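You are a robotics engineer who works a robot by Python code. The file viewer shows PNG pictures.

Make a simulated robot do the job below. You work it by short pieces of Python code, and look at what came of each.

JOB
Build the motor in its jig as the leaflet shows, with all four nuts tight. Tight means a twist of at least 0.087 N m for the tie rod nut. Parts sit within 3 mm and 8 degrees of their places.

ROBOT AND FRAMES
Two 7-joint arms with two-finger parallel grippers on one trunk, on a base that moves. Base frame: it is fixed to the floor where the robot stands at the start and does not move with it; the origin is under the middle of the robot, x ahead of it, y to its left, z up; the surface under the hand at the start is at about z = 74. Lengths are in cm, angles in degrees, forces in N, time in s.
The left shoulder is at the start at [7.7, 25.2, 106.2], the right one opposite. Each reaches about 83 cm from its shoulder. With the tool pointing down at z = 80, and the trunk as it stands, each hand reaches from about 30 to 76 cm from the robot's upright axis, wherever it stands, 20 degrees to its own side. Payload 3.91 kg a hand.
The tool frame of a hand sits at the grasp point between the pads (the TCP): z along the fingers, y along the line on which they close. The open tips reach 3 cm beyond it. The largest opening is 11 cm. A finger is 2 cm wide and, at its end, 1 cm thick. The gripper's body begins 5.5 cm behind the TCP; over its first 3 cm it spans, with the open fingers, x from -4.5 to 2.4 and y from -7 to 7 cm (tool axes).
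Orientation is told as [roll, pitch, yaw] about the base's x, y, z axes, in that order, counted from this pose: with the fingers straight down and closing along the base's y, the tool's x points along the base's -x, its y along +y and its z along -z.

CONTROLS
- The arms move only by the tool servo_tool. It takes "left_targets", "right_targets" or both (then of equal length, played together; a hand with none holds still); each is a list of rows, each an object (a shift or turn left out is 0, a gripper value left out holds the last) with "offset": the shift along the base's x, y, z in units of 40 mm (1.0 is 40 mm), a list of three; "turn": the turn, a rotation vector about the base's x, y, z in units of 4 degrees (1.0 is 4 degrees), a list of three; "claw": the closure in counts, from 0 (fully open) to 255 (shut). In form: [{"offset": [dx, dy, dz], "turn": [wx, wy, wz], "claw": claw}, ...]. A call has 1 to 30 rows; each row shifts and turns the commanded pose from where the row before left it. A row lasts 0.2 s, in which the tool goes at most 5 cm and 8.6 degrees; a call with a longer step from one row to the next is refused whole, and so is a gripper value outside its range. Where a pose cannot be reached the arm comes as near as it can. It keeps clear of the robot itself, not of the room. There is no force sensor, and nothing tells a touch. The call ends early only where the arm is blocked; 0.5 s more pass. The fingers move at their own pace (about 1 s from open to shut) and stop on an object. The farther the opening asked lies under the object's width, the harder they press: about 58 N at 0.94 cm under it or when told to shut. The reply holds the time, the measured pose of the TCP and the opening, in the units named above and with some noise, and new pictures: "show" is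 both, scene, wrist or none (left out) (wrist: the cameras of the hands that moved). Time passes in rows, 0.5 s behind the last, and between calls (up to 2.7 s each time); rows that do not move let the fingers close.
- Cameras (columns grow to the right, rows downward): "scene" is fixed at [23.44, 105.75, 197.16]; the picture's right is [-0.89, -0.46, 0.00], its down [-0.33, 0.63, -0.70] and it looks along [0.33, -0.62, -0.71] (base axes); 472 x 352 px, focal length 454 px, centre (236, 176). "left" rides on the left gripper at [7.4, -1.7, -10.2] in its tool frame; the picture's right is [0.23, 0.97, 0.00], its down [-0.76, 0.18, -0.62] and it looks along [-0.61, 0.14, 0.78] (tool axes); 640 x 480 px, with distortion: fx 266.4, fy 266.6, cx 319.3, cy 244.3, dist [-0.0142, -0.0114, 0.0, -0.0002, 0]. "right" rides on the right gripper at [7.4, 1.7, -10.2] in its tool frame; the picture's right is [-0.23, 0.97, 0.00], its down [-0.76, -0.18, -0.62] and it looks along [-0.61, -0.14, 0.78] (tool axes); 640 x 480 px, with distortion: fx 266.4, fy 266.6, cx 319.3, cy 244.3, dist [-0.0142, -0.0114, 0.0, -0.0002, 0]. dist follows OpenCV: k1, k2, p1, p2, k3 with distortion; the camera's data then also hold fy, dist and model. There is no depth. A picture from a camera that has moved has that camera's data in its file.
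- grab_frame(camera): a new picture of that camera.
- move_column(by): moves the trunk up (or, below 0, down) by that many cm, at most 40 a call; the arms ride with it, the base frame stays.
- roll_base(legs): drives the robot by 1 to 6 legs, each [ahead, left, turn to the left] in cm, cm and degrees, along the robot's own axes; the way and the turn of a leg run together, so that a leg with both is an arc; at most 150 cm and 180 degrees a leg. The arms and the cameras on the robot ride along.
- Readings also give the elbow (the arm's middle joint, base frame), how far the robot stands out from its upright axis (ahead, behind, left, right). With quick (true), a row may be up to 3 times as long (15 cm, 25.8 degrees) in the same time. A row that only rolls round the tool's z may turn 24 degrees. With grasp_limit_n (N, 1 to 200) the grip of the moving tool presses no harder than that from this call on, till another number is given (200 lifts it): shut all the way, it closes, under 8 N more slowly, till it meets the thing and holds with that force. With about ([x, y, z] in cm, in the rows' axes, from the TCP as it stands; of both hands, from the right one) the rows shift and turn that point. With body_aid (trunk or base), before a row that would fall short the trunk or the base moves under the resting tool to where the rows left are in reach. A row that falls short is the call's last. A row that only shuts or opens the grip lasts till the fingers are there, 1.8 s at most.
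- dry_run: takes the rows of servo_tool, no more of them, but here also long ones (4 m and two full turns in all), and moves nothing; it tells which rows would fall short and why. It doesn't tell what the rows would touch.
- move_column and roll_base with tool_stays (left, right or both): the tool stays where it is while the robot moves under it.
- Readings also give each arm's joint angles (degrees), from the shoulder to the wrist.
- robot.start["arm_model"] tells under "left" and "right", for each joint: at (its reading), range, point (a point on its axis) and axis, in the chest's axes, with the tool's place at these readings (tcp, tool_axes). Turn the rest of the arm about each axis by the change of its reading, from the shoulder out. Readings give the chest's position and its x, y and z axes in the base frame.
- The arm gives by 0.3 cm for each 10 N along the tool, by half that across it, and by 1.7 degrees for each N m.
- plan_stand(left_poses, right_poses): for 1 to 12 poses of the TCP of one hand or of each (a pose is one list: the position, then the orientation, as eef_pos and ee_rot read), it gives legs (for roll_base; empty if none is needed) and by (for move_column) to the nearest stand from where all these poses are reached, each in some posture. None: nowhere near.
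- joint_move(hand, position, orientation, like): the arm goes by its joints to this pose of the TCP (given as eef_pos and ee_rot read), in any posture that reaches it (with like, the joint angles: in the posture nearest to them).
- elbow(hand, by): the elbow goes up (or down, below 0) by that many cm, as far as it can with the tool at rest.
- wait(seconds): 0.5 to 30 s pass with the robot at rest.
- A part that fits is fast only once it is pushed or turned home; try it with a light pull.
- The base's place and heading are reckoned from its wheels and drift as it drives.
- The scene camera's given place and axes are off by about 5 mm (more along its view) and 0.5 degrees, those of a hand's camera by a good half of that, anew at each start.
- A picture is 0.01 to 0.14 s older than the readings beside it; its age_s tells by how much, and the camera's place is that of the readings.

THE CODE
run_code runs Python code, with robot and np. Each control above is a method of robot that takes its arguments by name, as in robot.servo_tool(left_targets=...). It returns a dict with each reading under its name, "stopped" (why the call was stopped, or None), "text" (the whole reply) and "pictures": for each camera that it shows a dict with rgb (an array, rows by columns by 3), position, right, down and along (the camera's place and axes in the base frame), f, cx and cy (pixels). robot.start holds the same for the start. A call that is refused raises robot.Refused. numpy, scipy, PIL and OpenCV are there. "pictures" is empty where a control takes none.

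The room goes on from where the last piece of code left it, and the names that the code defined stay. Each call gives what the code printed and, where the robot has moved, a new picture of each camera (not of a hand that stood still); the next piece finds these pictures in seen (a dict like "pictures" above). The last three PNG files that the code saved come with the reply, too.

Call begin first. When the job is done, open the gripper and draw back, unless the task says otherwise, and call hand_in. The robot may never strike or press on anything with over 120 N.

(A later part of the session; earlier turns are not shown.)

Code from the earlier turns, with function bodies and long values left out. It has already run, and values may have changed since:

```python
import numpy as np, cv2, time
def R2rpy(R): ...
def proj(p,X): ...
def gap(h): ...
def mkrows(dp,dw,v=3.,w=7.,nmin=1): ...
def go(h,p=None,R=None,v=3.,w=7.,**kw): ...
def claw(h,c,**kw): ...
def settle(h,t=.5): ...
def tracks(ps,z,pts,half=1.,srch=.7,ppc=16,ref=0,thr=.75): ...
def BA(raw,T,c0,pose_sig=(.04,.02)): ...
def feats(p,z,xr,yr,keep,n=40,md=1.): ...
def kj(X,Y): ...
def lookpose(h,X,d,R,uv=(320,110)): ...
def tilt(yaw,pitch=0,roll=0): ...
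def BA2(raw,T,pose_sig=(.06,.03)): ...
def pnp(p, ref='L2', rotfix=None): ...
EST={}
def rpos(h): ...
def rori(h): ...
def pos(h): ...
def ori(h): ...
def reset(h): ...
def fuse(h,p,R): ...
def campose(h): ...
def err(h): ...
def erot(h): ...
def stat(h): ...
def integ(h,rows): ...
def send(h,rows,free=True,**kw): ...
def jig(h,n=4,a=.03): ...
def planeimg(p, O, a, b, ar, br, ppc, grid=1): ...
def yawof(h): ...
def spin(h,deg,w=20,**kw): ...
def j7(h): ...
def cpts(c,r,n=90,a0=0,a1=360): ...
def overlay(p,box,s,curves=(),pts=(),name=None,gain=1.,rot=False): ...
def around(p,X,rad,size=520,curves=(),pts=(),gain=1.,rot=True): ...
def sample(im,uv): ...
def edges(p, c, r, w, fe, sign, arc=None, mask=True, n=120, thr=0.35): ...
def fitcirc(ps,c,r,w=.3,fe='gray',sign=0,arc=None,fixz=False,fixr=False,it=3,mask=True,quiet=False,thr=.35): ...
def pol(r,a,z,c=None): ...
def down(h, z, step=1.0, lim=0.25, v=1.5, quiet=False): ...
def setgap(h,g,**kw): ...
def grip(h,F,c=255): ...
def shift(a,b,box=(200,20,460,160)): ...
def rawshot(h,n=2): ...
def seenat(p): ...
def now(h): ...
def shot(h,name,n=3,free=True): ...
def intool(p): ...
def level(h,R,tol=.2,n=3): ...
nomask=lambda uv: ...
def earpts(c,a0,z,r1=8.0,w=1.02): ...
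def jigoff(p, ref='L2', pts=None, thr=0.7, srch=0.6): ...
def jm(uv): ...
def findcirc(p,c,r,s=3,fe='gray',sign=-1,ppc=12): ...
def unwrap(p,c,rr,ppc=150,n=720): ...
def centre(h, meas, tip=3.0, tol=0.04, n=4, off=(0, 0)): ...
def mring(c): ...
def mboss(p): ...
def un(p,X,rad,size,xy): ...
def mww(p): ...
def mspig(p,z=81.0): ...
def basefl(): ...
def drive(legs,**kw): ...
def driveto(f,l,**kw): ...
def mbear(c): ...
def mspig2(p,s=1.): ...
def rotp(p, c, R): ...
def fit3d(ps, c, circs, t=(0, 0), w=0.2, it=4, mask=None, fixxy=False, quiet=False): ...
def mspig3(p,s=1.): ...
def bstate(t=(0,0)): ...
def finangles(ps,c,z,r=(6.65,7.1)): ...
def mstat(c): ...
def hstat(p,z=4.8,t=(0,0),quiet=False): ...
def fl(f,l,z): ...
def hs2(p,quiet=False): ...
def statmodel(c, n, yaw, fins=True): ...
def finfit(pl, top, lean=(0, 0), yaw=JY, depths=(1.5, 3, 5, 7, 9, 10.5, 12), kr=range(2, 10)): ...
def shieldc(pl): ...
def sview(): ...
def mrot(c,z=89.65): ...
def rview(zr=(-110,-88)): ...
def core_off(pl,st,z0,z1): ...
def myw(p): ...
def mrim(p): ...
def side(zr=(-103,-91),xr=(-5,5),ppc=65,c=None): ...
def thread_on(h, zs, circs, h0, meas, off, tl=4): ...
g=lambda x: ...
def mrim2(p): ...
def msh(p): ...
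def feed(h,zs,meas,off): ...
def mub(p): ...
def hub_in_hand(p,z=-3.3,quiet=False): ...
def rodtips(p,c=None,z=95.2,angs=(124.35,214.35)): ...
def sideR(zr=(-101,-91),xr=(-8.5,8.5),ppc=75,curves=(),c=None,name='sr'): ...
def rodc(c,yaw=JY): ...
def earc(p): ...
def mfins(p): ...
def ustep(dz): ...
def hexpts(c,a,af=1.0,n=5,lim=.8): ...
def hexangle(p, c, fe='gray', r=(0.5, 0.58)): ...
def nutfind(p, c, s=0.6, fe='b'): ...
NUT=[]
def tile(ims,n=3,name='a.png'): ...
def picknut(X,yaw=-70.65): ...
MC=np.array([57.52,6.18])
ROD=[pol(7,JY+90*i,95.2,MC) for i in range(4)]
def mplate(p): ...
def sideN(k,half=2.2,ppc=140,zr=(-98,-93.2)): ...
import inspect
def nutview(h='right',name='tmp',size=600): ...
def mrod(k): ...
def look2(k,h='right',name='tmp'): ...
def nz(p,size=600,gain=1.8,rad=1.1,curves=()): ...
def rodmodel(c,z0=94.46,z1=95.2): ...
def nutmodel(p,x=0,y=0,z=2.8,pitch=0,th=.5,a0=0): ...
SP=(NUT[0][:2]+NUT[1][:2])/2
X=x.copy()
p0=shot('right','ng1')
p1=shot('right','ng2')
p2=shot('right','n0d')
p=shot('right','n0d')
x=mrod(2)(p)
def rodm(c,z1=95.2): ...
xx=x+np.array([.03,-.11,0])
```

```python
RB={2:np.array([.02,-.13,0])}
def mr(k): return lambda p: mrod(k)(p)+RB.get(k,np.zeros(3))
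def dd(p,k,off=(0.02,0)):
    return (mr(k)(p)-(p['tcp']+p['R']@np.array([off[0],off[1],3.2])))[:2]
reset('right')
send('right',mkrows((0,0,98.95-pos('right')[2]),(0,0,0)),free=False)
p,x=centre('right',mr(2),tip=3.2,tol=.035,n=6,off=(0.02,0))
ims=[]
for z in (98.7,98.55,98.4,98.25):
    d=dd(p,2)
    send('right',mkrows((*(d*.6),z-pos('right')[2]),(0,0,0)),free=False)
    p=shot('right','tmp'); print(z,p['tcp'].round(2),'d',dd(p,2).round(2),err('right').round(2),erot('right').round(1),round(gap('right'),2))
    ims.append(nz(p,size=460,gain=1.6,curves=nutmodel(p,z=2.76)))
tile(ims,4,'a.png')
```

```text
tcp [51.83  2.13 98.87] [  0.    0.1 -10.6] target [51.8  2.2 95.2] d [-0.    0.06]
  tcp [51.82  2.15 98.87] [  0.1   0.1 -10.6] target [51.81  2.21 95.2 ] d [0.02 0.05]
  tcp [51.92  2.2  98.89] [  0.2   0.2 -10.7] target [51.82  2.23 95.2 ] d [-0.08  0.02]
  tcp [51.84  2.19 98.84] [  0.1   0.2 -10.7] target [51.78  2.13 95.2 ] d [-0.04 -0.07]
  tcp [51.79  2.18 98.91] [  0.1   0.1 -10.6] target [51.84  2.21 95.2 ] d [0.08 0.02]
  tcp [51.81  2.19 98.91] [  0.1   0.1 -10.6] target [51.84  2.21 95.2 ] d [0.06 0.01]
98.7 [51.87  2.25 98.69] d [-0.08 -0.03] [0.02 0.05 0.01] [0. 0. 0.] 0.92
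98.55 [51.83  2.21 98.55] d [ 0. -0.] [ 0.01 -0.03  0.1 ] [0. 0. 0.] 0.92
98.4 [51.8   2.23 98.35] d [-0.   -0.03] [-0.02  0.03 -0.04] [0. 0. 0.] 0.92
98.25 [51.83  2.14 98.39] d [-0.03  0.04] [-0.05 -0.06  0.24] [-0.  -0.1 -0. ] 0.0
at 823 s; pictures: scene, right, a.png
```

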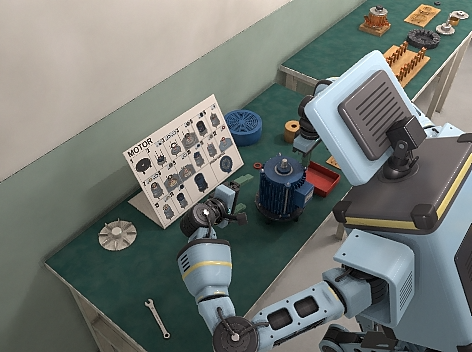

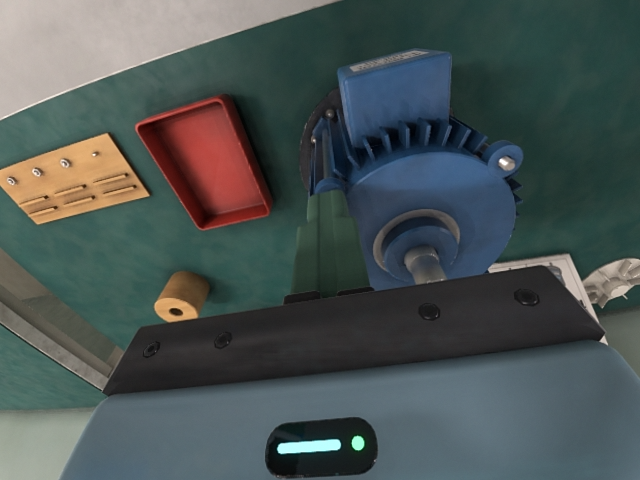

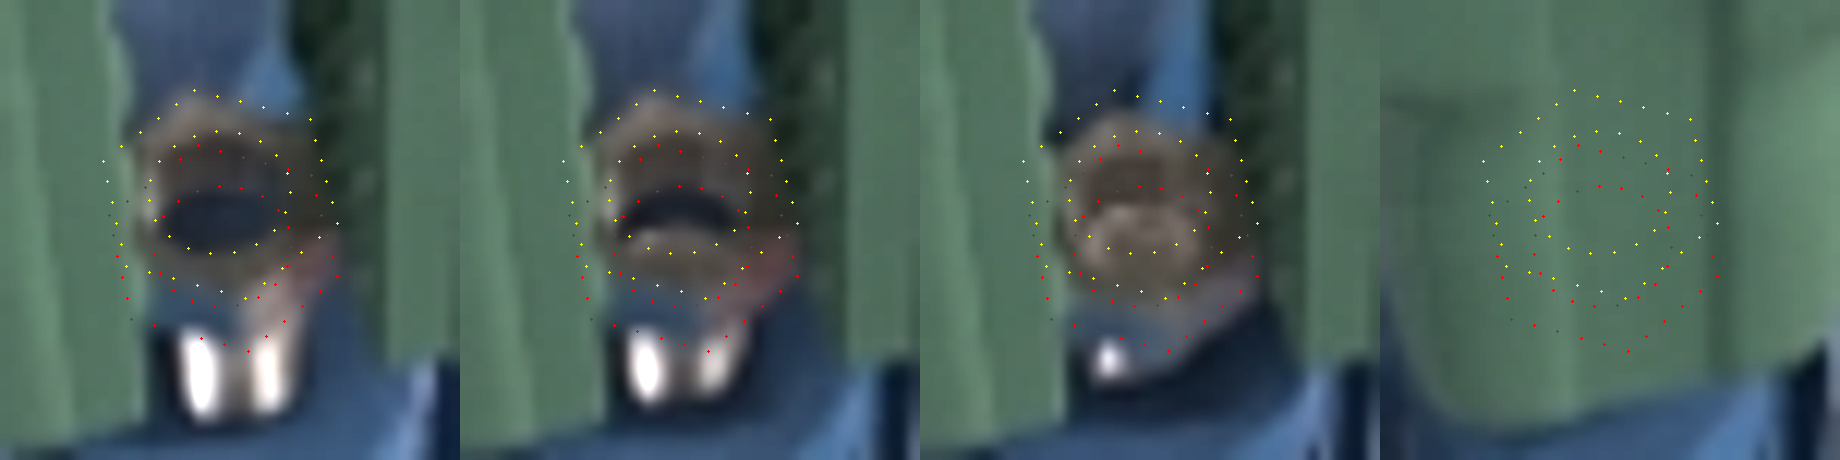

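```python
s1=sideN(2,half=2.2,ppc=160,zr=(-97,-93))
tile([s1,side()],2,'a.png')
```

```text
at 823 s; pictures: a.png
```

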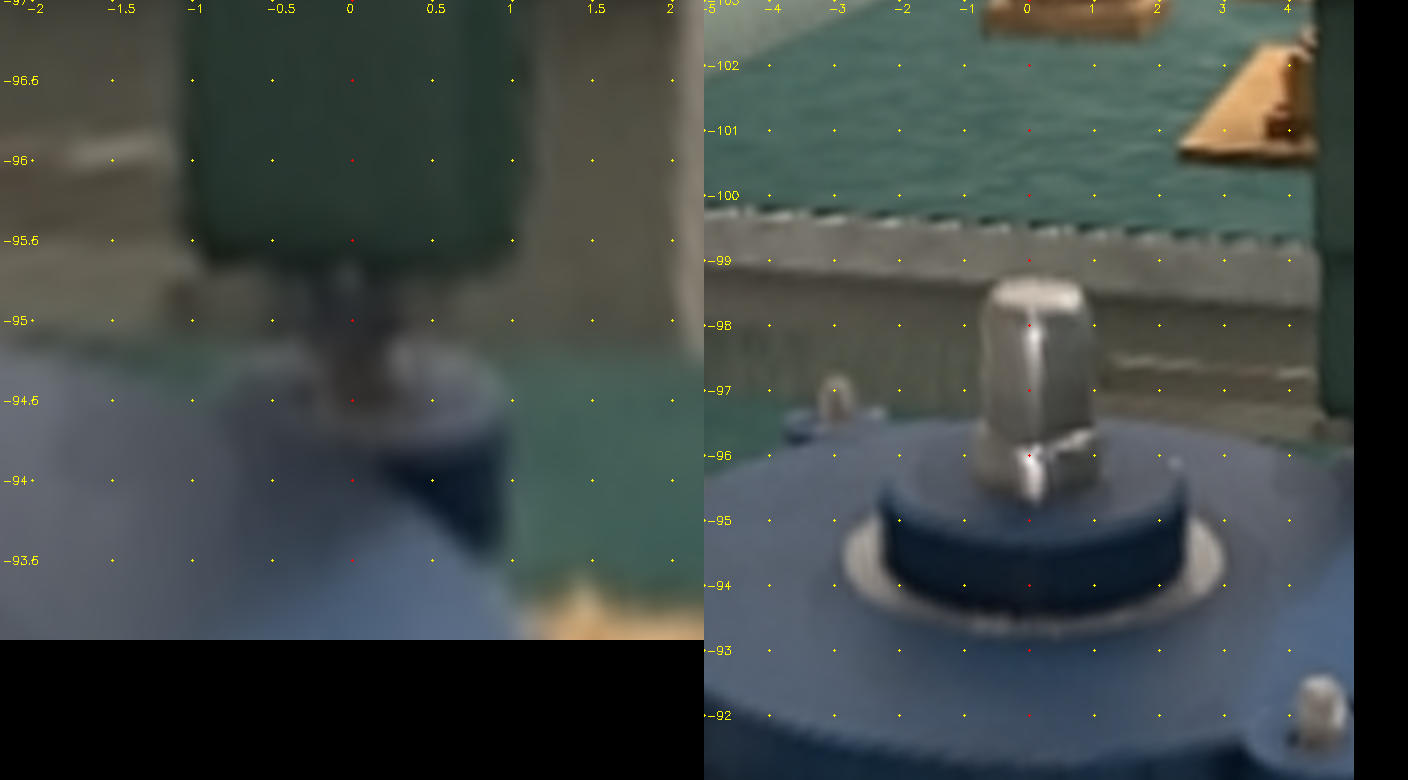

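```python
send('right',mkrows((0,0,1.2),(0,0,0),v=.3)); settle('right')
setgap('right',2.0,grasp_limit_n=200); settle('right')
p=shot('right','n0e'); xx=mr(2)(p); print(p['tcp'],xx)
tile([around(p,xx,1.5,size=600,gain=1.2),around(p,xx,1.5,size=600,curves=rodm(xx),gain=1.2),sideN(2,half=1.5,ppc=200,zr=(-96.6,-93.6))],3,'a.png')
```

```text
[51.87  2.07 99.43] [51.81  2.12 95.2 ]
at 826 s; pictures: scene, right, a.png
```

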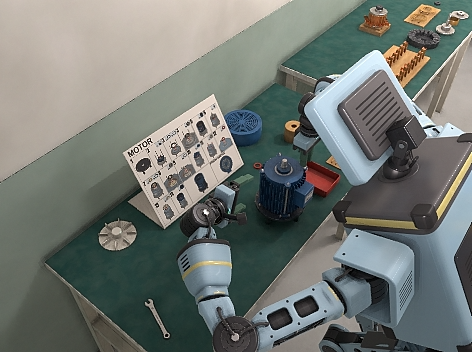

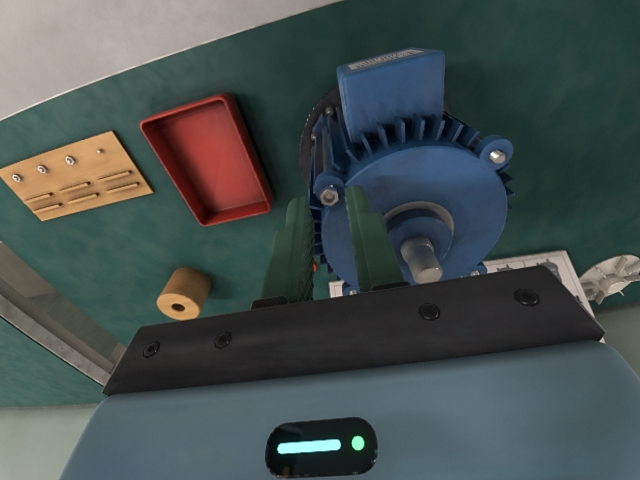

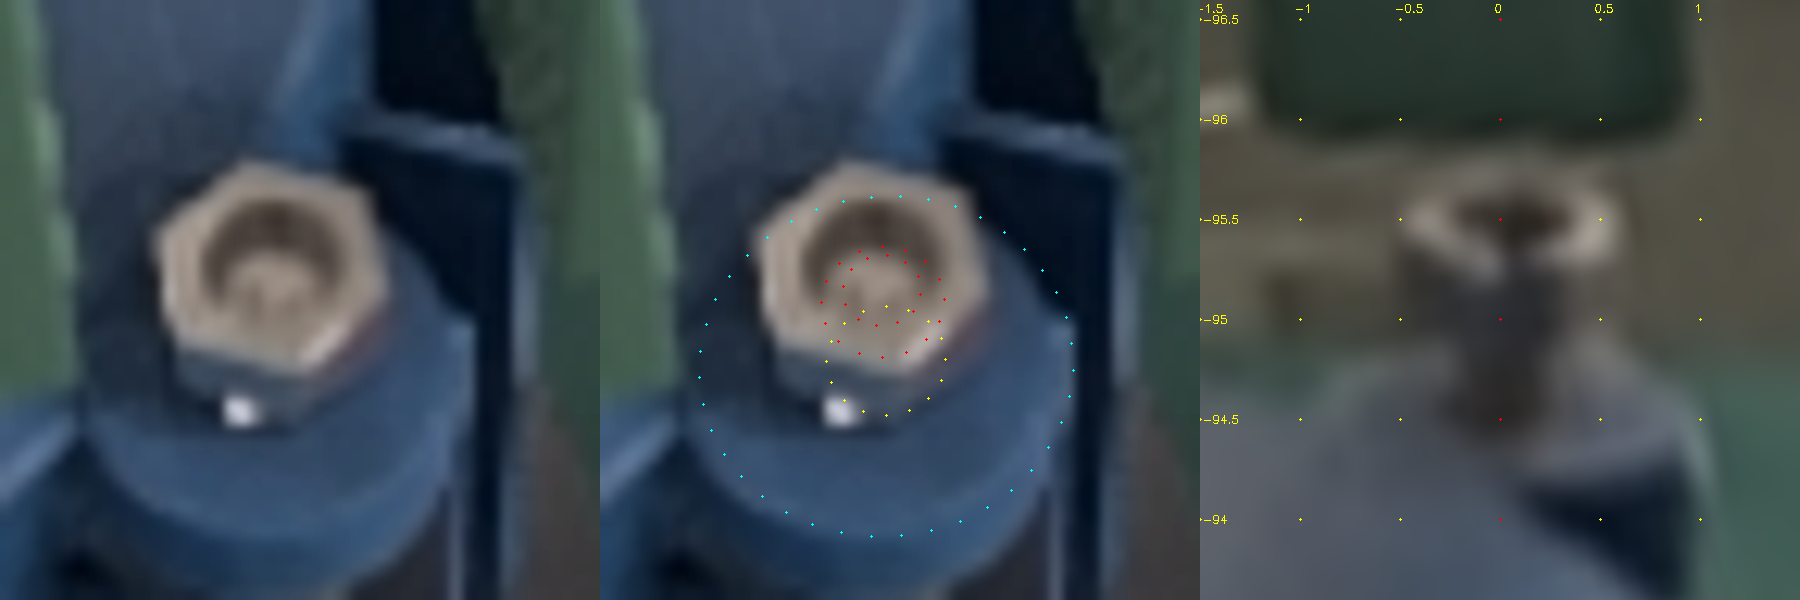

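```python
reset('right')
send('right',mkrows((0,0,98.9-pos('right')[2]),(0,0,0)),free=False)
p,x=centre('right',mr(2),tip=3.2,tol=.05,n=4)
for z in (98.3,97.9,97.7,97.6,97.5,97.4,97.3):
    send('right',mkrows((0,0,z-pos('right')[2]),(0,0,0),v=.4),free=False)
    p=shot('right','tmp',free=False); e=p['tcp']-pos('right'); print(z,p['tcp'].round(2),'d',dd(p,2,(0,0)).round(2),e.round(2),erot('right').round(1))
    if e[2]>.17: break
tile([nz(p,size=500,gain=1.3,curves=nutmodel(p,z=p['tcp'][2]-95.5)),sideN(2,half=1.5,ppc=160,zr=(-96.6,-93.6))],2,'a.png')
```

```text
tcp [51.84  2.14 98.92] [  0.1   0.1 -10.7] target [51.82  2.21 95.2 ] d [-0.02  0.06]
  tcp [51.83  2.15 98.91] [  0.1   0.1 -10.7] target [51.82  2.22 95.2 ] d [-0.01  0.06]
  tcp [51.86  2.21 98.87] [  0.1   0.2 -10.9] target [51.87  2.18 95.2 ] d [ 0.03 -0.04]
98.3 [51.89  2.3  98.17] d [-0.11 -0.13] [ 0.05  0.1  -0.13] [ 0.   0.  -0.1]
97.9 [51.95  2.23 97.83] d [-0.04 -0.09] [ 0.11  0.03 -0.07] [ 0.   0.1 -0.1]
97.7 [51.84  2.37 97.67] d [-0.07 -0.11] [-0.01  0.17 -0.03] [ 0.   0.1 -0.1]
97.6 [51.86  2.33 97.6 ] d [-0.03 -0.09] [ 0.01  0.12 -0.  ] [ 0.   0.1 -0.1]
97.5 [51.89  2.31 97.43] d [-0.09 -0.14] [ 0.04  0.11 -0.07] [ 0.   0.  -0.1]
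97.4 [51.88  2.31 97.43] d [-0.09 -0.14] [0.04 0.11 0.03] [ 0.   0.  -0.1]
97.3 [51.88  2.31 97.43] d [-0.09 -0.14] [0.03 0.11 0.13] [ 0.1 -0.1 -0.1]
at 831 s; pictures: scene, right, a.png
```

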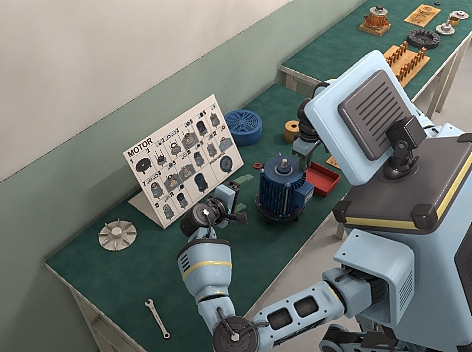

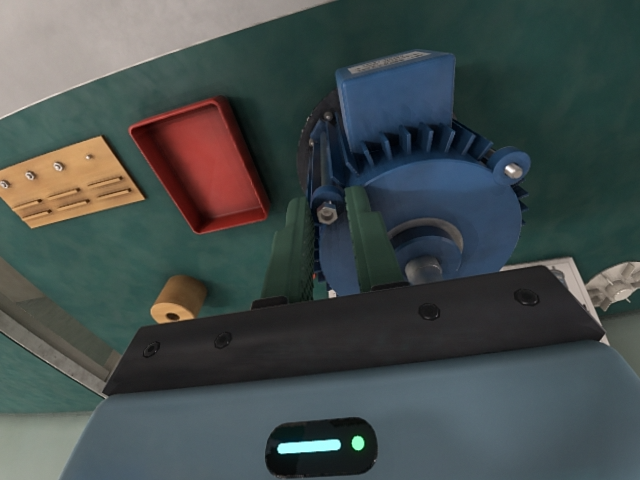

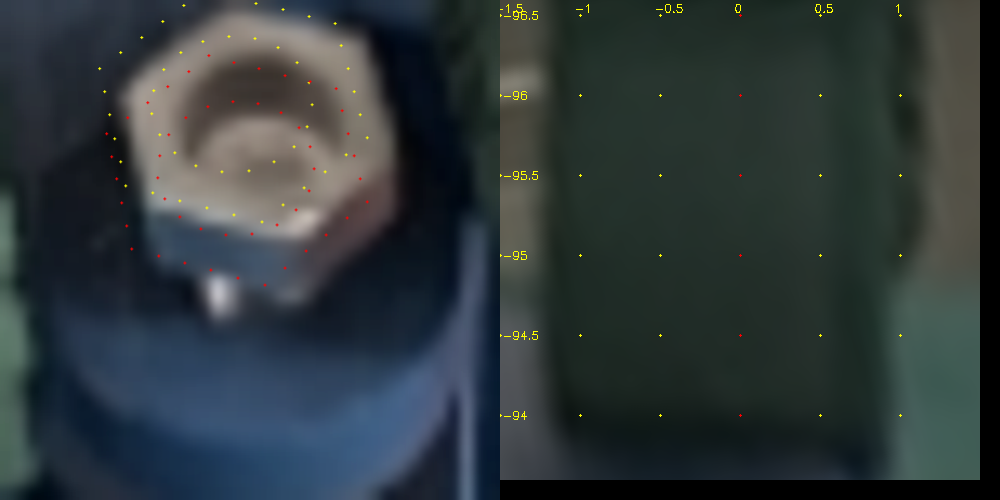

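```python
ZT=97.43
send('right',mkrows((-.05,-.08,97.8-pos('right')[2]),(0,0,0)),free=False); reset('right')
p,x=centre('right',mr(2),tip=3.0,tol=.04,n=5)
grip('right',20); reset('right'); p0=shot('right','tmp'); print('gripped',p0['tcp'].round(2),dd(p0,2,(0,0)).round(2))
def turn(h,deg,dz=0,w=8.):
    send(h,mkrows((0,0,dz),(0,0,deg),w=w),free=False)
    print('turned',deg,'est',pos(h).round(2),'err',err(h).round(2),erot(h).round(1),'gap',round(gap(h),2),'j7',round(j7(h)))
send('right',mkrows((0,0,-.1),(0,0,0)),free=False)
ims=[nz(p0,size=460,gain=1.5,rad=1.5)]
for i in range(2):
    turn('right',-120,-.033); p=shot('right','tmp',free=False); print(p['tcp'].round(2)); ims.append(nz(p,size=460,gain=1.5,rad=1.5))
ims.append(sideN(2,half=1.8,ppc=125,zr=(-96.9,-93.3)))
tile(ims,4,'a.png')
```

```text
tcp [51.85  2.3  97.82] [  0.1   0.2 -10.7] target [51.83  2.23 95.2 ] d [-0.02 -0.08]
  tcp [51.76  2.23 97.8 ] [  0.1   0.1 -10.7] target [51.78  2.26 95.2 ] d [0.03 0.03]
grip gap 0.93
gripped [51.69  2.28 97.82] [ 0.04 -0.02]
turned -120 est [51.67  2.29 97.73] err [ 0.07 -0.19  0.14] [ 0.2 -0.1 -0.2] gap 0.93 j7 25
[51.78  2.21 97.79]
turned -120 est [51.67  2.29 97.69] err [ 0.09 -0.2  -0.03] [ 0.7 -0.4 -0.4] gap 0.93 j7 141
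[51.69  2.18 97.67]
at 841 s; pictures: scene, right, a.png
```

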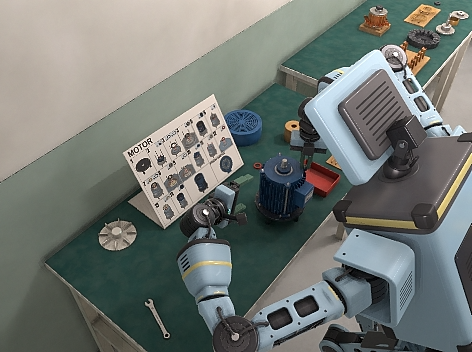

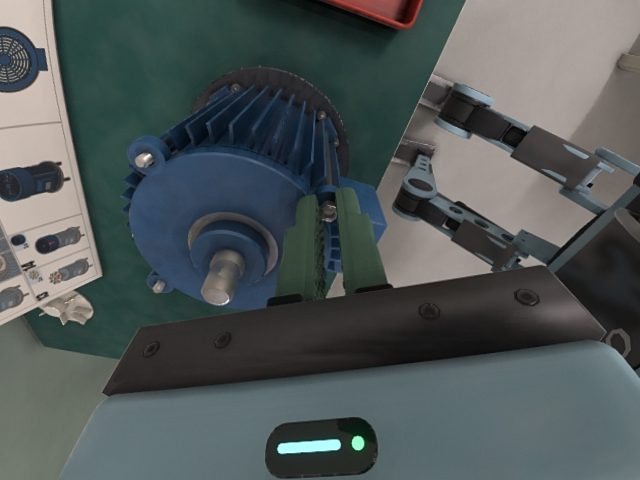

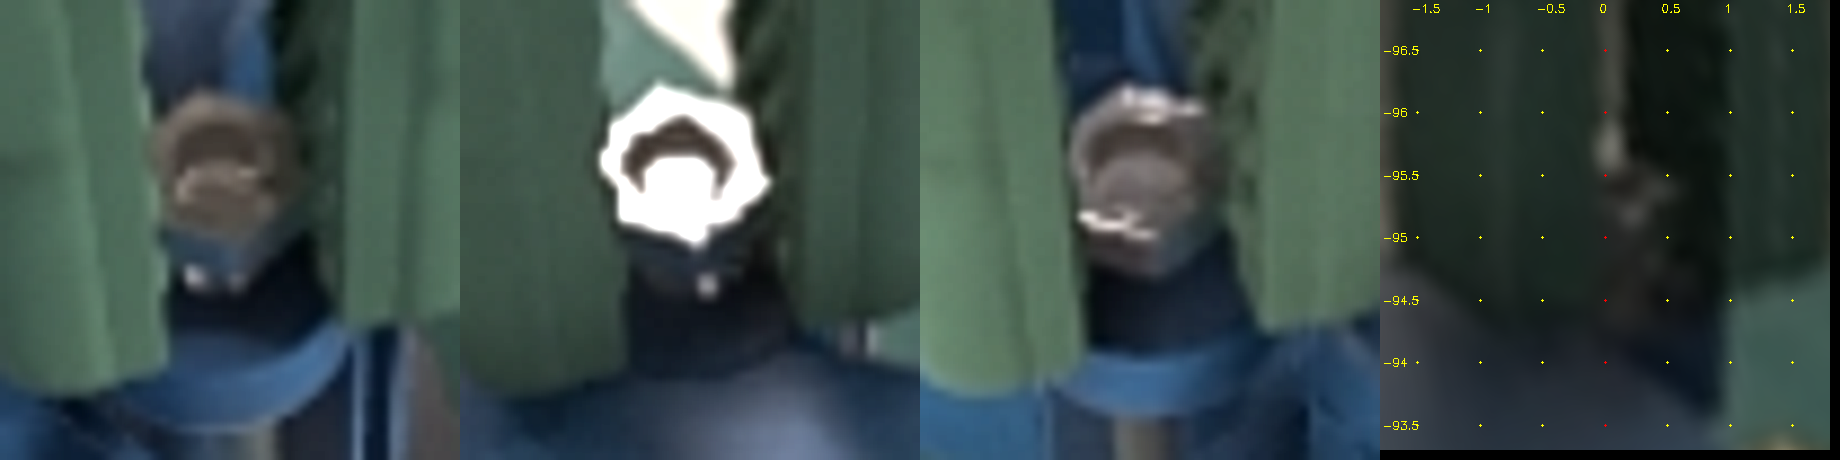

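```python
z0=shot('right','tmp',free=False)['tcp'][2]
for dz in (.12,.12):
    send('right',mkrows((0,0,dz),(0,0,0)),free=False); p=shot('right','tmp',free=False); print('cmd',pos('right')[2].round(2),'z',p['tcp'][2].round(2),'from',round(z0,2),gap('right'))
send('right',mkrows((0,0,-.24),(0,0,0)),free=False); p=shot('right','tmp',free=False); print(p['tcp'])
tile([nz(p,size=460,gain=1.2,rad=1.5)],1,'a.png')
```

```text
cmd 97.81 z 97.67 from 97.67 0.93
cmd 97.93 z 97.67 from 97.67 0.93
[51.69  2.18 97.66]
at 842 s; pictures: scene, a.png
```

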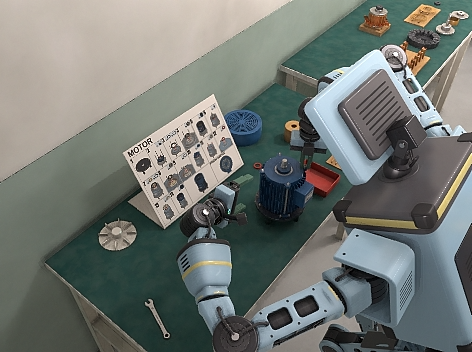

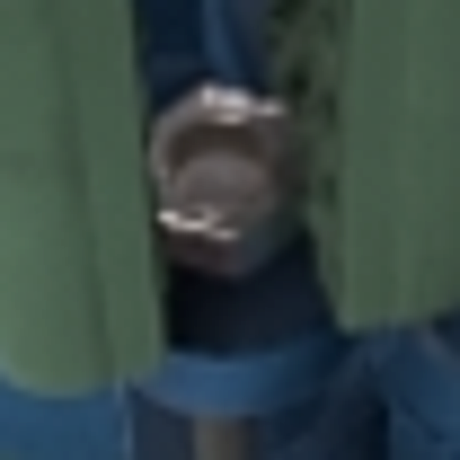

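```python
def rewind(h,k,yaw0,z=97.7):
    setgap(h,2.0,grasp_limit_n=200); settle(h); reset(h)
    send(h,mkrows((0,0,z+.15-pos(h)[2]),(0,0,0)),free=False)
    a=(yaw0-yawof(h))%360
    if j7(h)-a>-120: a+=360
    if j7(h)-a<-170: a-=360
    spin(h,a); level(h,tilt(yaw0),.3)
    print('rewound',round(a),'j7',round(j7(h)))
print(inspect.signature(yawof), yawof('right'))
NA={2:R2rpy(ori('right'))[2]}
print(NA)
rewind('right',2,NA[2]+300)
p=shot('right','tmp'); xx=mr(2)(p); print(p['tcp'],xx, dd(p,2,(0,0)))
tile([nz(p,size=500,gain=1.2,rad=1.5,curves=nutmodel(p,z=p['tcp'][2]-95.4)),sideN(2,half=1.8,ppc=125,zr=(-96.9,-93.3))],2,'a.png')
```

```text
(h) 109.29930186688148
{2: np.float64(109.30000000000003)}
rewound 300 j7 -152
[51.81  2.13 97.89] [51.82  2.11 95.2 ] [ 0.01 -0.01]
at 847 s; pictures: scene, right, a.png
```

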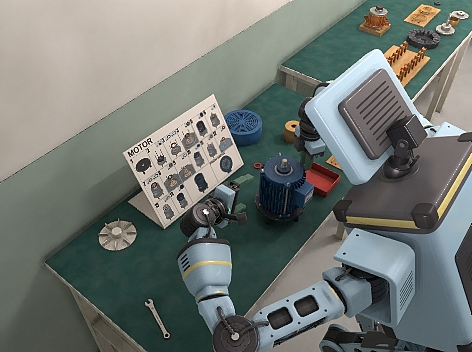

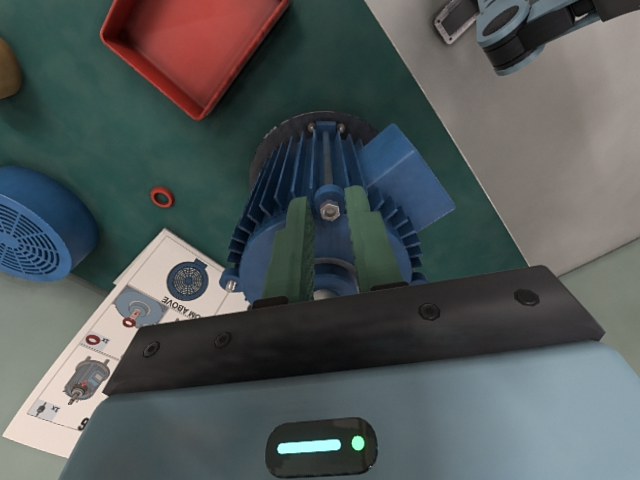

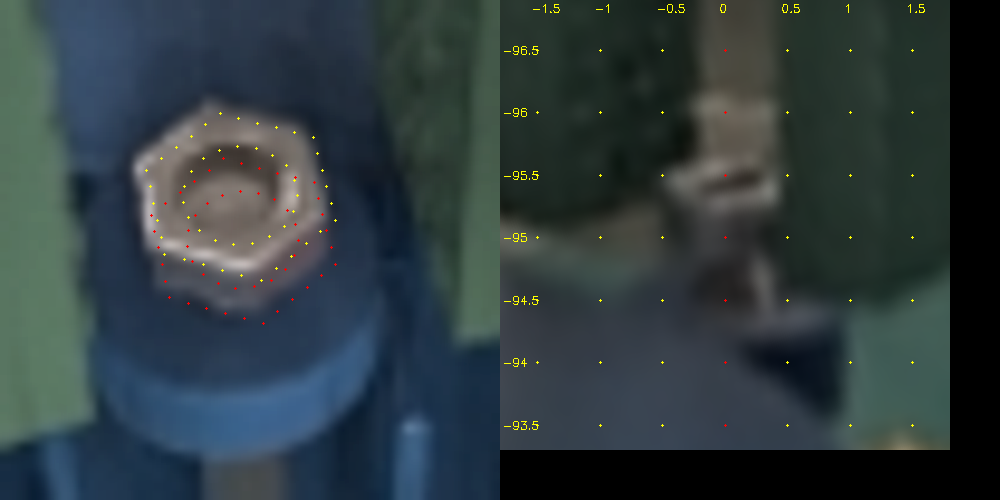

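```python
def stroke(h,k,F=20,z=97.68,deg=300,parts=2):
    send(h,mkrows((0,0,z-pos(h)[2]),(0,0,0)),free=False)
    p=shot(h,'tmp'); d=dd(p,k,(0,0))
    if .06<np.abs(d).max()<.4:
        send(h,mkrows((*(d*.8),0),(0,0,0)),free=False); p=shot(h,'tmp'); d=dd(p,k,(0,0))
    assert np.abs(d).max()<.3, d
    grip(h,F); p=shot(h,'tmp'); EST[h][0]=.5*EST[h][0]+.5*p['tcp']; z0=p['tcp'][2]; g0=gap(h)
    for i in range(parts):
        turn(h,-deg/parts,-.1*deg/360/parts)
    p=shot(h,'tmp',free=False); print('stroke d',d.round(2),'z',z0.round(2),'->',p['tcp'][2].round(2),'gap',round(g0,2),round(gap(h),2))
    return p
ims=[]
for i in range(3):
    stroke('right',2)
    rewind('right',2,yawof('right')+300)
    p=shot('right','tmp'); ims+=[nz(p,size=440,gain=1.2,rad=1.5),sideN(2,half=1.5,ppc=140,zr=(-96.5,-93.5))]
tile([ims[i] for i in (0,2,4,1,3,5)],3,'a.png')
```

```text
grip gap 0.92
turned -150.0 est [51.71  2.13 97.7 ] err [ 0.04  0.23 -0.05] [ 0.6 -0.6 -0.4] gap 0.92 j7 -4
turned -150.0 est [51.71  2.13 97.66] err [ 0.09 -0.01 -0.  ] [-0.3  0.1 -0.2] gap 0.92 j7 141
stroke d [0.08 0.01] z 97.81 -> 97.63 gap 0.92 0.92
rewound 300 j7 -152
grip gap 0.94
turned -150.0 est [51.72  2.11 97.59] err [-0.02  0.15 -0.02] [ 0.5 -0.  -0. ] gap 0.94 j7 -5
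turned -150.0 est [51.72  2.11 97.55] err [ 0.13 -0.06 -0.06] [ 0.4 -0.4 -0.2] gap 0.94 j7 141
stroke d [-0.01 -0.01] z 97.59 -> 97.49 gap 0.94 0.94
rewound 300 j7 -152
grip gap 0.94
turned -150.0 est [51.77  2.1  97.64] err [ 0.06  0.25 -0.04] [ 0.1 -0.1  0.1] gap 0.94 j7 -4
turned -150.0 est [51.77  2.1  97.6 ] err [ 0.09 -0.04  0.1 ] [ 0.1  0.2 -0. ] gap 0.94 j7 141
stroke d [0.02 0.01] z 97.68 -> 97.62 gap 0.94 0.94
rewound 300 j7 -152
at 896 s; pictures: scene, a.png
```

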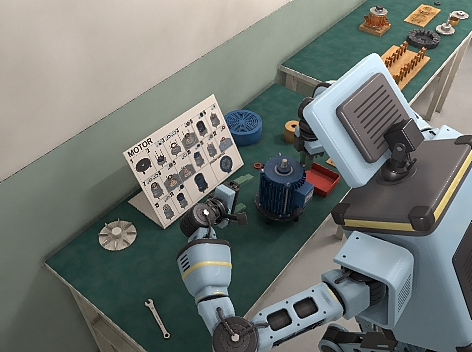

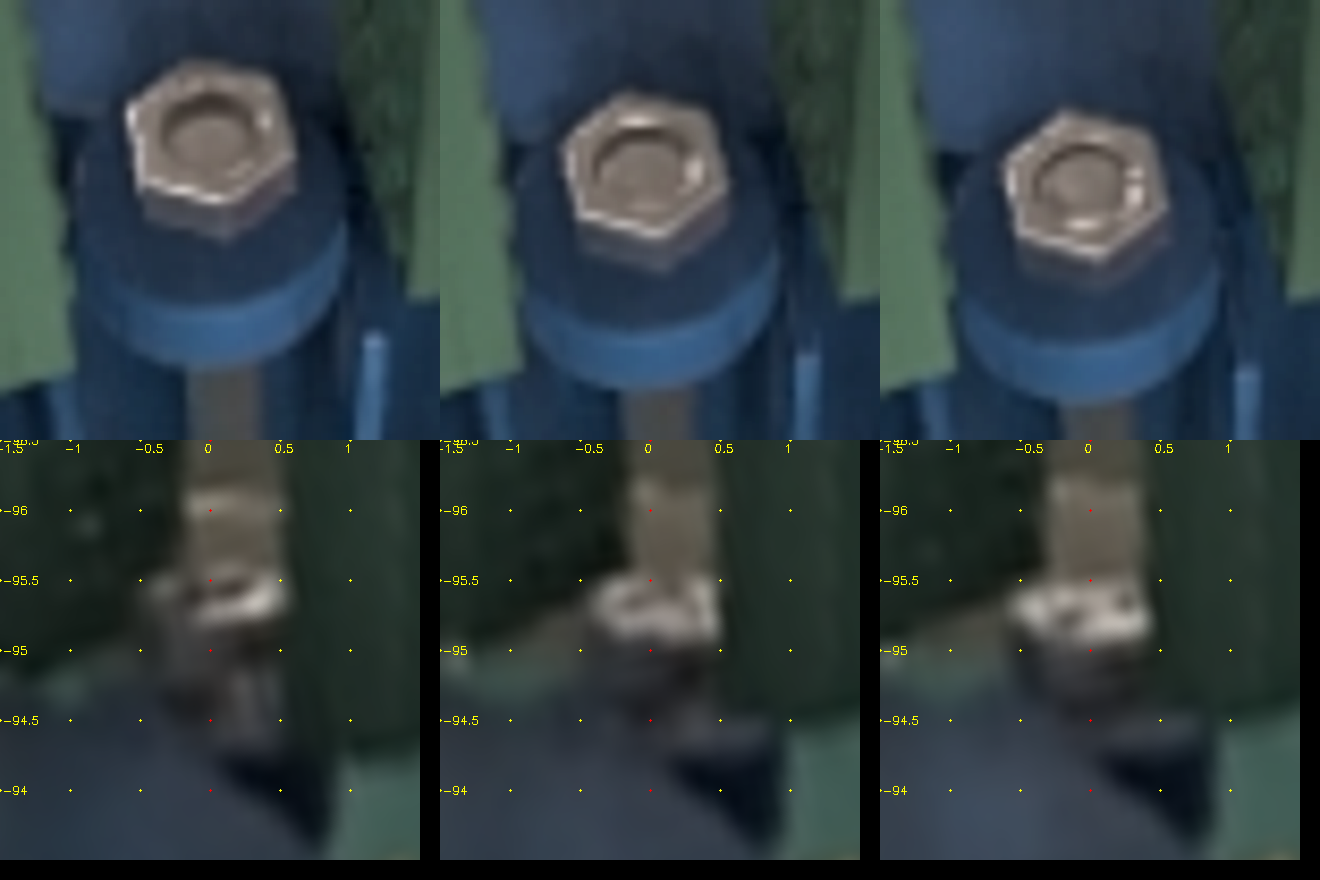

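```python
def stroke(h,k,F=20,z=97.62,deg=300,parts=5,pitch=.08,imgs=None):
    send(h,mkrows((0,0,z-pos(h)[2]),(0,0,0)),free=False)
    for i in range(3):
        p=shot(h,'tmp'); d=dd(p,k,(0,0)); ez=z-p['tcp'][2]
        assert np.abs(d).max()<.4, d
        if i==2 or (np.abs(d).max()<.07 and abs(ez)<.06): break
        send(h,mkrows((*(d*.8),ez*.8),(0,0,0)),free=False)
    claw(h,255,grasp_limit_n=F); settle(h); p=shot(h,'tmp'); EST[h][0]=.5*EST[h][0]+.5*p['tcp']; z0=p['tcp'][2]; g0=gap(h)
    log=[]; hit=False
    for i in range(parts):
        send(h,mkrows((0,0,-pitch*deg/360/parts),(0,0,-deg/parts),w=8),free=False)
        log.append('%.2f/%.1f'%(gap(h),erot(h)[2]))
        if imgs is not None: imgs.append(nz(shot(h,'tmp',free=False),size=300,gain=1.2,rad=1.2))
        if abs(gap(h)-g0)>.04 or erot(h)[2]>.8: hit=True; break
    p=shot(h,'tmp',free=False); print('stroke d',d.round(2),'z',z0.round(2),'->',p['tcp'][2].round(2),'gap0',round(g0,2),log,'HIT' if hit else '')
    return hit
ims=[]
for i in range(3):
    hit=stroke('right',2,deg=300,parts=6)
    if hit: break
    rewind('right',2,yawof('right')+300,z=97.6)
    p=shot('right','tmp'); ims+=[nz(p,size=440,gain=1.2,rad=1.5),sideN(2,half=1.5,ppc=140,zr=(-96.5,-93.5))]
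if hit:
    p=shot('right','tmp',free=False); ims+=[nz(p,size=440,gain=1.2,rad=1.5),sideN(2,half=1.5,ppc=140,zr=(-96.5,-93.5))]
tile(ims[0::2]+ims[1::2],len(ims)//2,'a.png')
```

```text
stroke d [0.03 0.02] z 97.61 -> 97.6 gap0 0.93 ['0.93/-0.2', '0.93/-0.6', '0.93/-0.5', '0.93/-0.2', '0.93/-0.5', '0.93/-0.4'] 
rewound 300 j7 -153
stroke d [-0.04  0.04] z 97.63 -> 97.6 gap0 0.92 ['0.92/-0.6', '0.92/-0.3', '0.92/-0.5', '0.92/-0.3', '0.92/-0.2', '0.93/-0.2'] 
rewound 300 j7 -152
stroke d [0.06 0.03] z 97.56 -> 97.6 gap0 0.95 ['0.95/0.0', '0.96/0.1', '1.00/0.1'] HIT
at 942 s; pictures: scene, right, a.png
```

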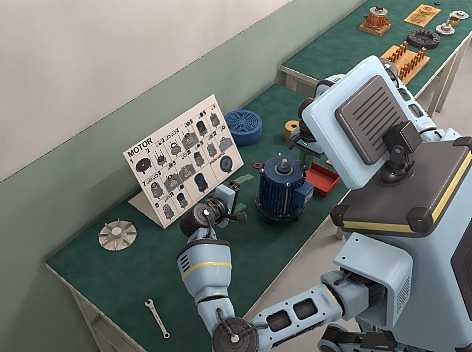

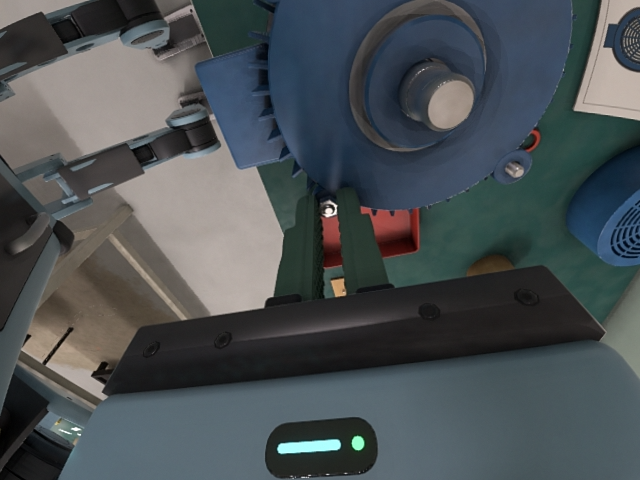

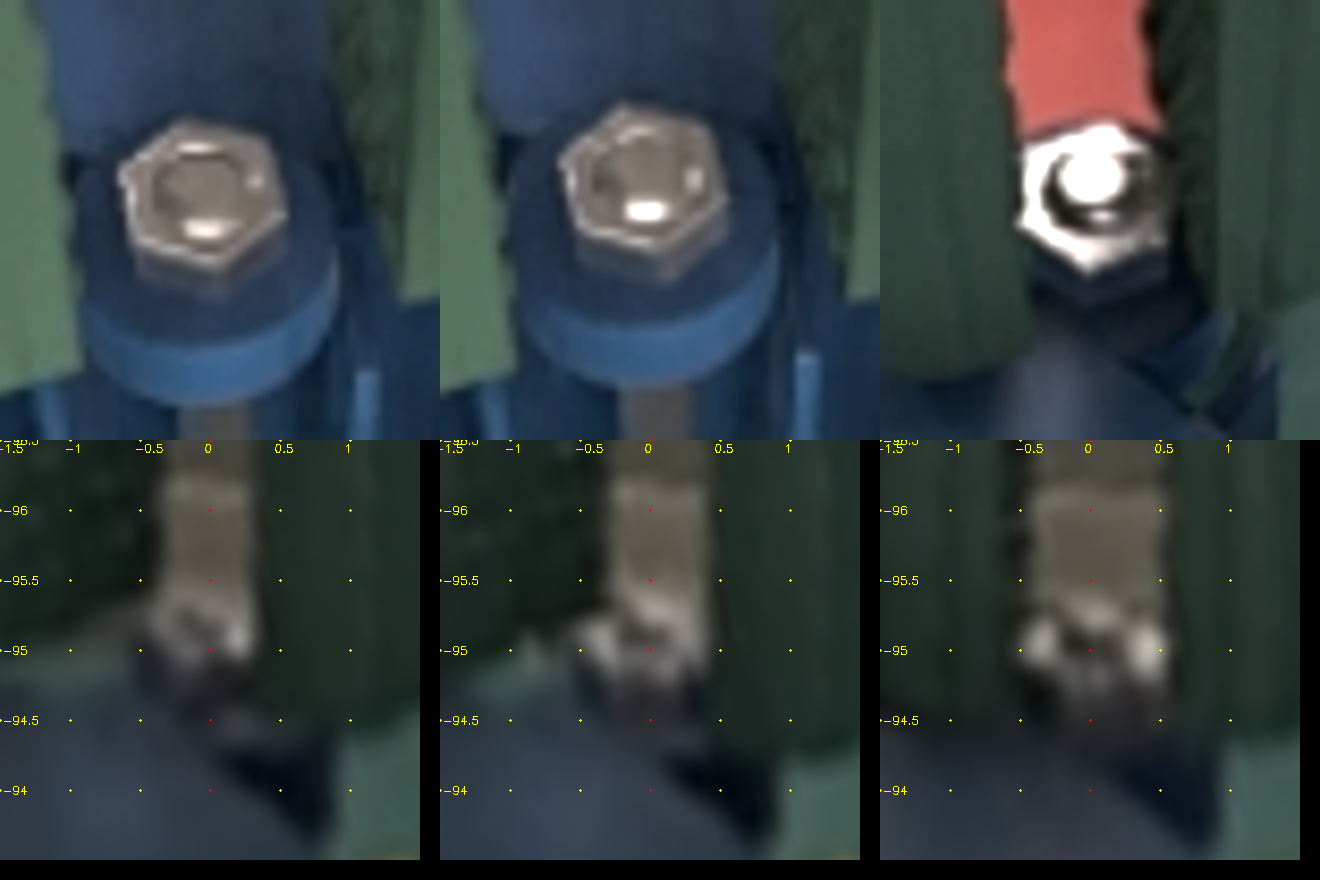

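```python
print('yaw at stop',yawof('right'),j7('right'))
def rewind(h,k,yaw0,z=97.7,jlo=-170):
    if gap(h)<1.8: setgap(h,2.0,grasp_limit_n=200); settle(h)
    reset(h)
    send(h,mkrows((0,0,z+.15-pos(h)[2]),(0,0,0)),free=False)
    a=(yaw0-yawof(h))%360
    while j7(h)-a>jlo+360: a+=360
    while j7(h)-a<jlo: a-=360
    spin(h,a); level(h,tilt(yaw0),.3)
rewind('right',2,49.3,z=97.7)
p=shot('right','t2a'); x=mr(2)(p); x[2]=94.98
def hexfit(p,x,s=.15):
    from scipy.ndimage import map_coordinates, gaussian_filter
    g=p['rgb'].astype(float); f=gaussian_filter(g[...,0]-0.0*g[...,2],.5)
    best=[]
    def sc(cx,cy,a):
        o=[];i_=[]
        for k in range(6):
            n=np.array([np.cos(np.radians(a+60*k)),np.sin(np.radians(a+60*k))]); t=np.array([-n[1],n[0]])
            for u in (-.24,-.12,0,.12,.24):
                i_.append([*(np.array([cx,cy])+n*.45+t*u),x[2]]); o.append([*(np.array([cx,cy])+n*.56+t*u),x[2]])
        U=proj(p,np.array(i_+o)); v=map_coordinates(f,[U[:,1],U[:,0]],order=1); v=np.log(v+20)
        return (v[:30]-v[30:]).mean()
    for dx in np.arange(-s,s+.01,.05):
        for dy in np.arange(-s,s+.01,.05):
            for a in range(0,60,6): best.append((sc(x[0]+dx,x[1]+dy,a),x[0]+dx,x[1]+dy,a))
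    b=max(best)
    from scipy.optimize import minimize
    r=minimize(lambda v:-sc(v[0],v[1],v[2]*100),[b[1],b[2],b[3]/100],method='Nelder-Mead',options=dict(xatol=1e-3,fatol=1e-5,initial_simplex=np.array([b[1],b[2],b[3]/100])+np.vstack([np.zeros(3),np.eye(3)*.03])))
    return np.array([r.x[0],r.x[1],x[2]]),(r.x[2]*100)%60,-r.fun
def hexc(c,a):
    V=np.array([[c[0]+.577*np.cos(np.radians(a+30+60*i)),c[1]+.577*np.sin(np.radians(a+30+60*i)),c[2]] for i in range(7)])
    return np.vstack([V[i]+(V[i+1]-V[i])*t for i in range(6) for t in np.linspace(0,1,5)])
c,a,s=hexfit(p,x); print(c,x,a,s,'tool y dir',(yawof('right')+90)%60)
tile([around(p,x,1.2,size=500,gain=1.2,curves=[hexc(c,a)]),sideN(2,half=1.5,ppc=160,zr=(-96.5,-93.5))],2,'a.png')
```

```text
yaw at stop -100.826914419659 -5.7
[51.77  2.25 94.98] [51.8   2.13 94.98] 29.247349236336234 0.53407697362972 tool y dir 19.475914631412024
at 945 s; pictures: scene, right, a.png
```

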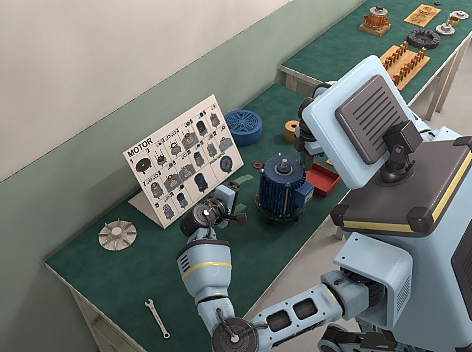

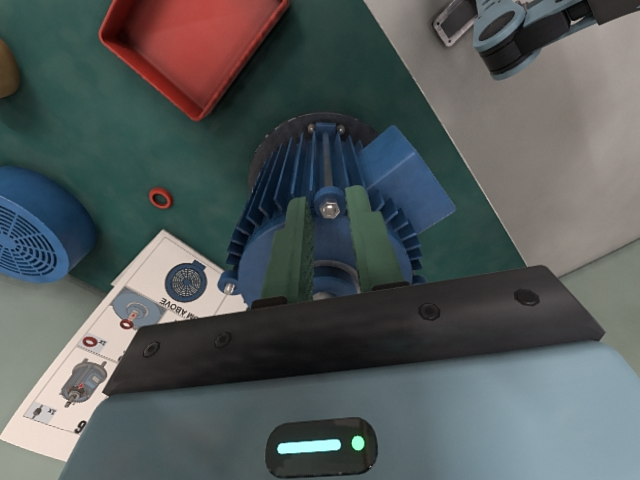

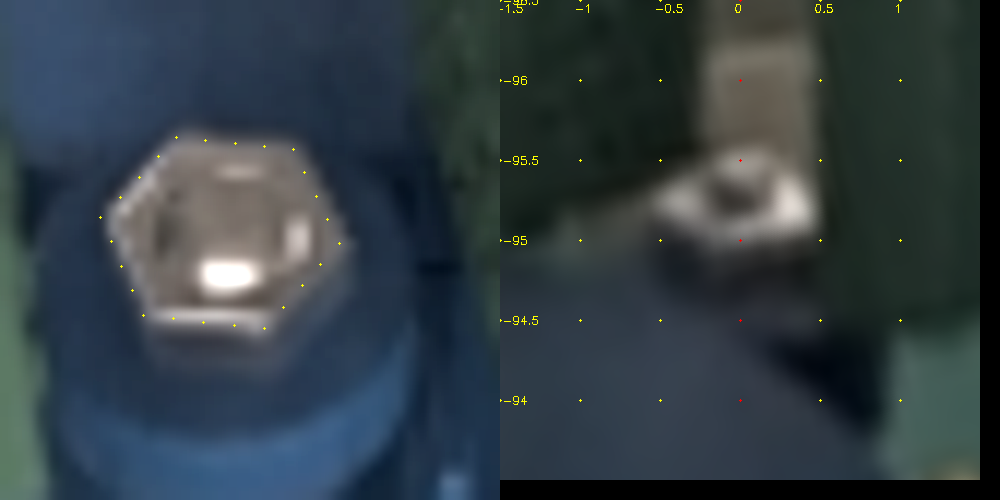

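```python
HEX={2:a}
def leave(h='right'):
    reset(h); send(h,mkrows((0,0,104-pos(h)[2]),(0,0,0),v=1.5))
    spin(h,((-10.6-yawof(h)+180)%360-180) if abs(j7(h)+94)<170 else (-10.6-yawof(h))%360)
    print('j7',j7(h),yawof(h))
def picknut(X,yaw=-70.65,z=77.71):
    h='right'
    setgap(h,2.2,grasp_limit_n=200)
    go(h,(47,-12,104),tilt(-45)); go(h,(*X[:2],90),tilt(yaw)); go(h,(*X[:2],78.9),v=2); settle(h); level(h,tilt(yaw),.25)
    p,x=centre(h,lambda p:nutfind(p,(*X[:2],75.15),1.),tol=.08,n=4)
    print('hex',hexangle(p,x,'b'))
    send(h,mkrows((0,0,z+.1-pos(h)[2]),(0,0,0),v=.5),free=False)
    for i in range(7):
        p=shot(h,'ng0'); x=nutfind(p,(*X[:2],75.15),.6); t=p['R'].T@(x-p['tcp']); ez=z-p['tcp'][2]; print(p['tcp'].round(2),'in tool',t.round(2))
        if np.abs(t[:2]).max()<.05 and abs(ez)<.05 or i==6: break
        d=(p['R']@np.r_[t[:2],0])[:2]
        send(h,mkrows((*(d*.8),ez*.8),(0,0,0)),free=False)
    grip(h,20); p0=shot(h,'ng1')
    send(h,mkrows((0,0,1.5),(0,0,0),v=.5)); settle(h); p1=shot(h,'ng2')
    return [nz(q,size=460,gain=1.3,curves=nutmodel(q,z=2.56)) for q in (p,p0,p1)]
leave()
tile(picknut(NUT[1]),3,'a.png')
```

```text
j7 -96.9 -11.027204335768094
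  tcp [ 42.66 -31.05  79.01] [ -0.2  -0.3 -70.9] target [ 42.62 -31.21  75.15] d [-0.03 -0.15]
  tcp [ 42.65 -31.26  79.02] [ -0.2  -0.3 -70.9] target [ 42.67 -31.29  75.15] d [ 0.03 -0.01]
hex (np.float64(19.25668574740088), np.float64(10.38408202394302))
[ 42.63 -31.22  77.8 ] in tool [-0.03  0.07  2.65]
[ 42.78 -31.21  77.73] in tool [ 0.04 -0.07  2.58]
[ 42.62 -31.17  77.73] in tool [-0.04  0.04  2.58]
grip gap 0.9
at 962 s; pictures: scene, right, a.png
```

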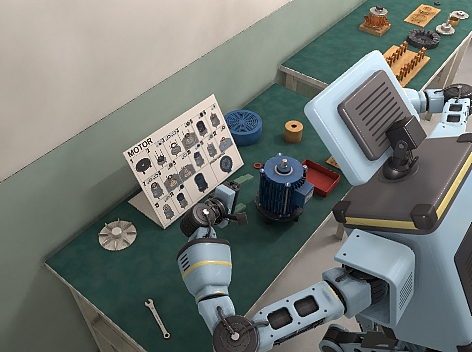

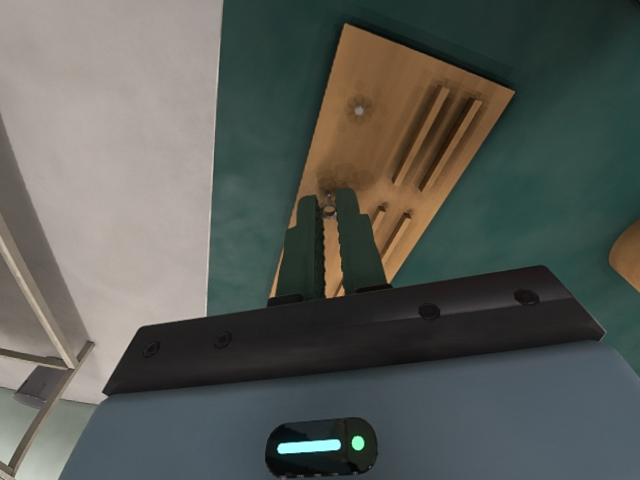

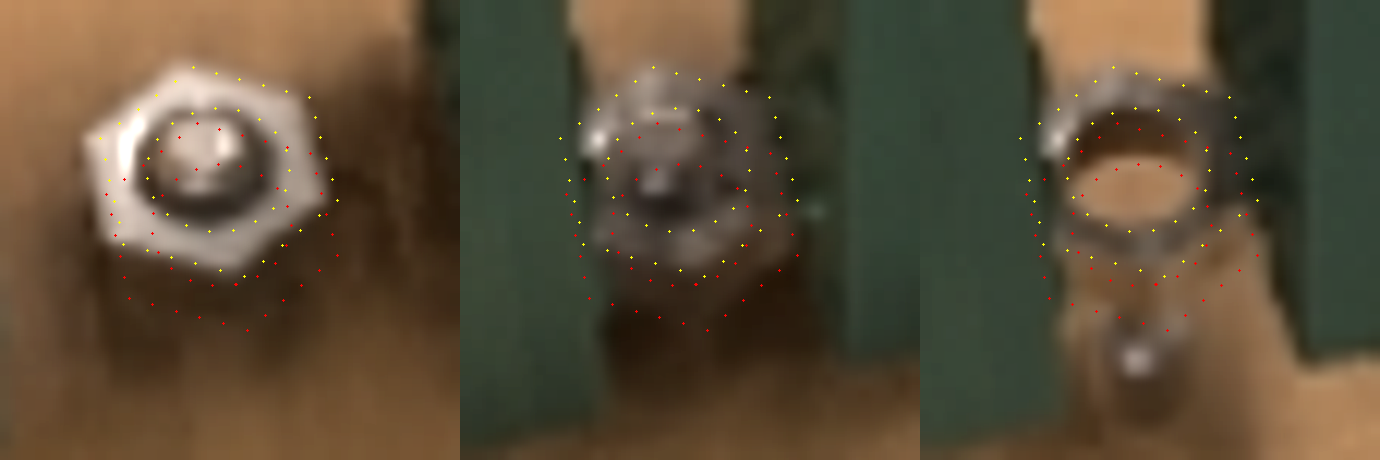

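```python
def tonut(k,yaw=-10.6):
    h='right'; P=pos(h)
    go(h,(*P[:2],90)); go(h,(47,-12,104),tilt(-45)); go(h,(*ROD[k][:2],104),tilt(yaw)); go(h,(*ROD[k][:2],99.3),v=2); settle(h); level(h,tilt(yaw),.2); stat(h)
tonut(0)
p=shot('right','n1a'); xx=mrod(0)(p); print(p['tcp'],xx,mplate(p))
tile([around(p,xx,1.5,size=600,curves=rodm(xx),gain=1.2),around(p,np.r_[MC,94.4],10,size=600,curves=[cpts((*mplate(p)[:2],94.4),6.4,90)]),sideN(0,half=1.5,ppc=200,zr=(-96.8,-93.8))],3,'a.png')
```

```text
right est [63.29 10.08 99.3 ] [ -0.2  -0.2 -10.6] err [ 0.1  -0.08 -0.04] [ 0.1 -0.1 -0. ] gap 0.9 j [ 136.    8.  -88.   77.  -77.   97. -108.] t 970.5
[63.41 10.08 99.27] [63.43 10.05 95.2 ] [57.65  6.1  94.4   6.4 ]
at 971 s; pictures: scene, right, a.png
```

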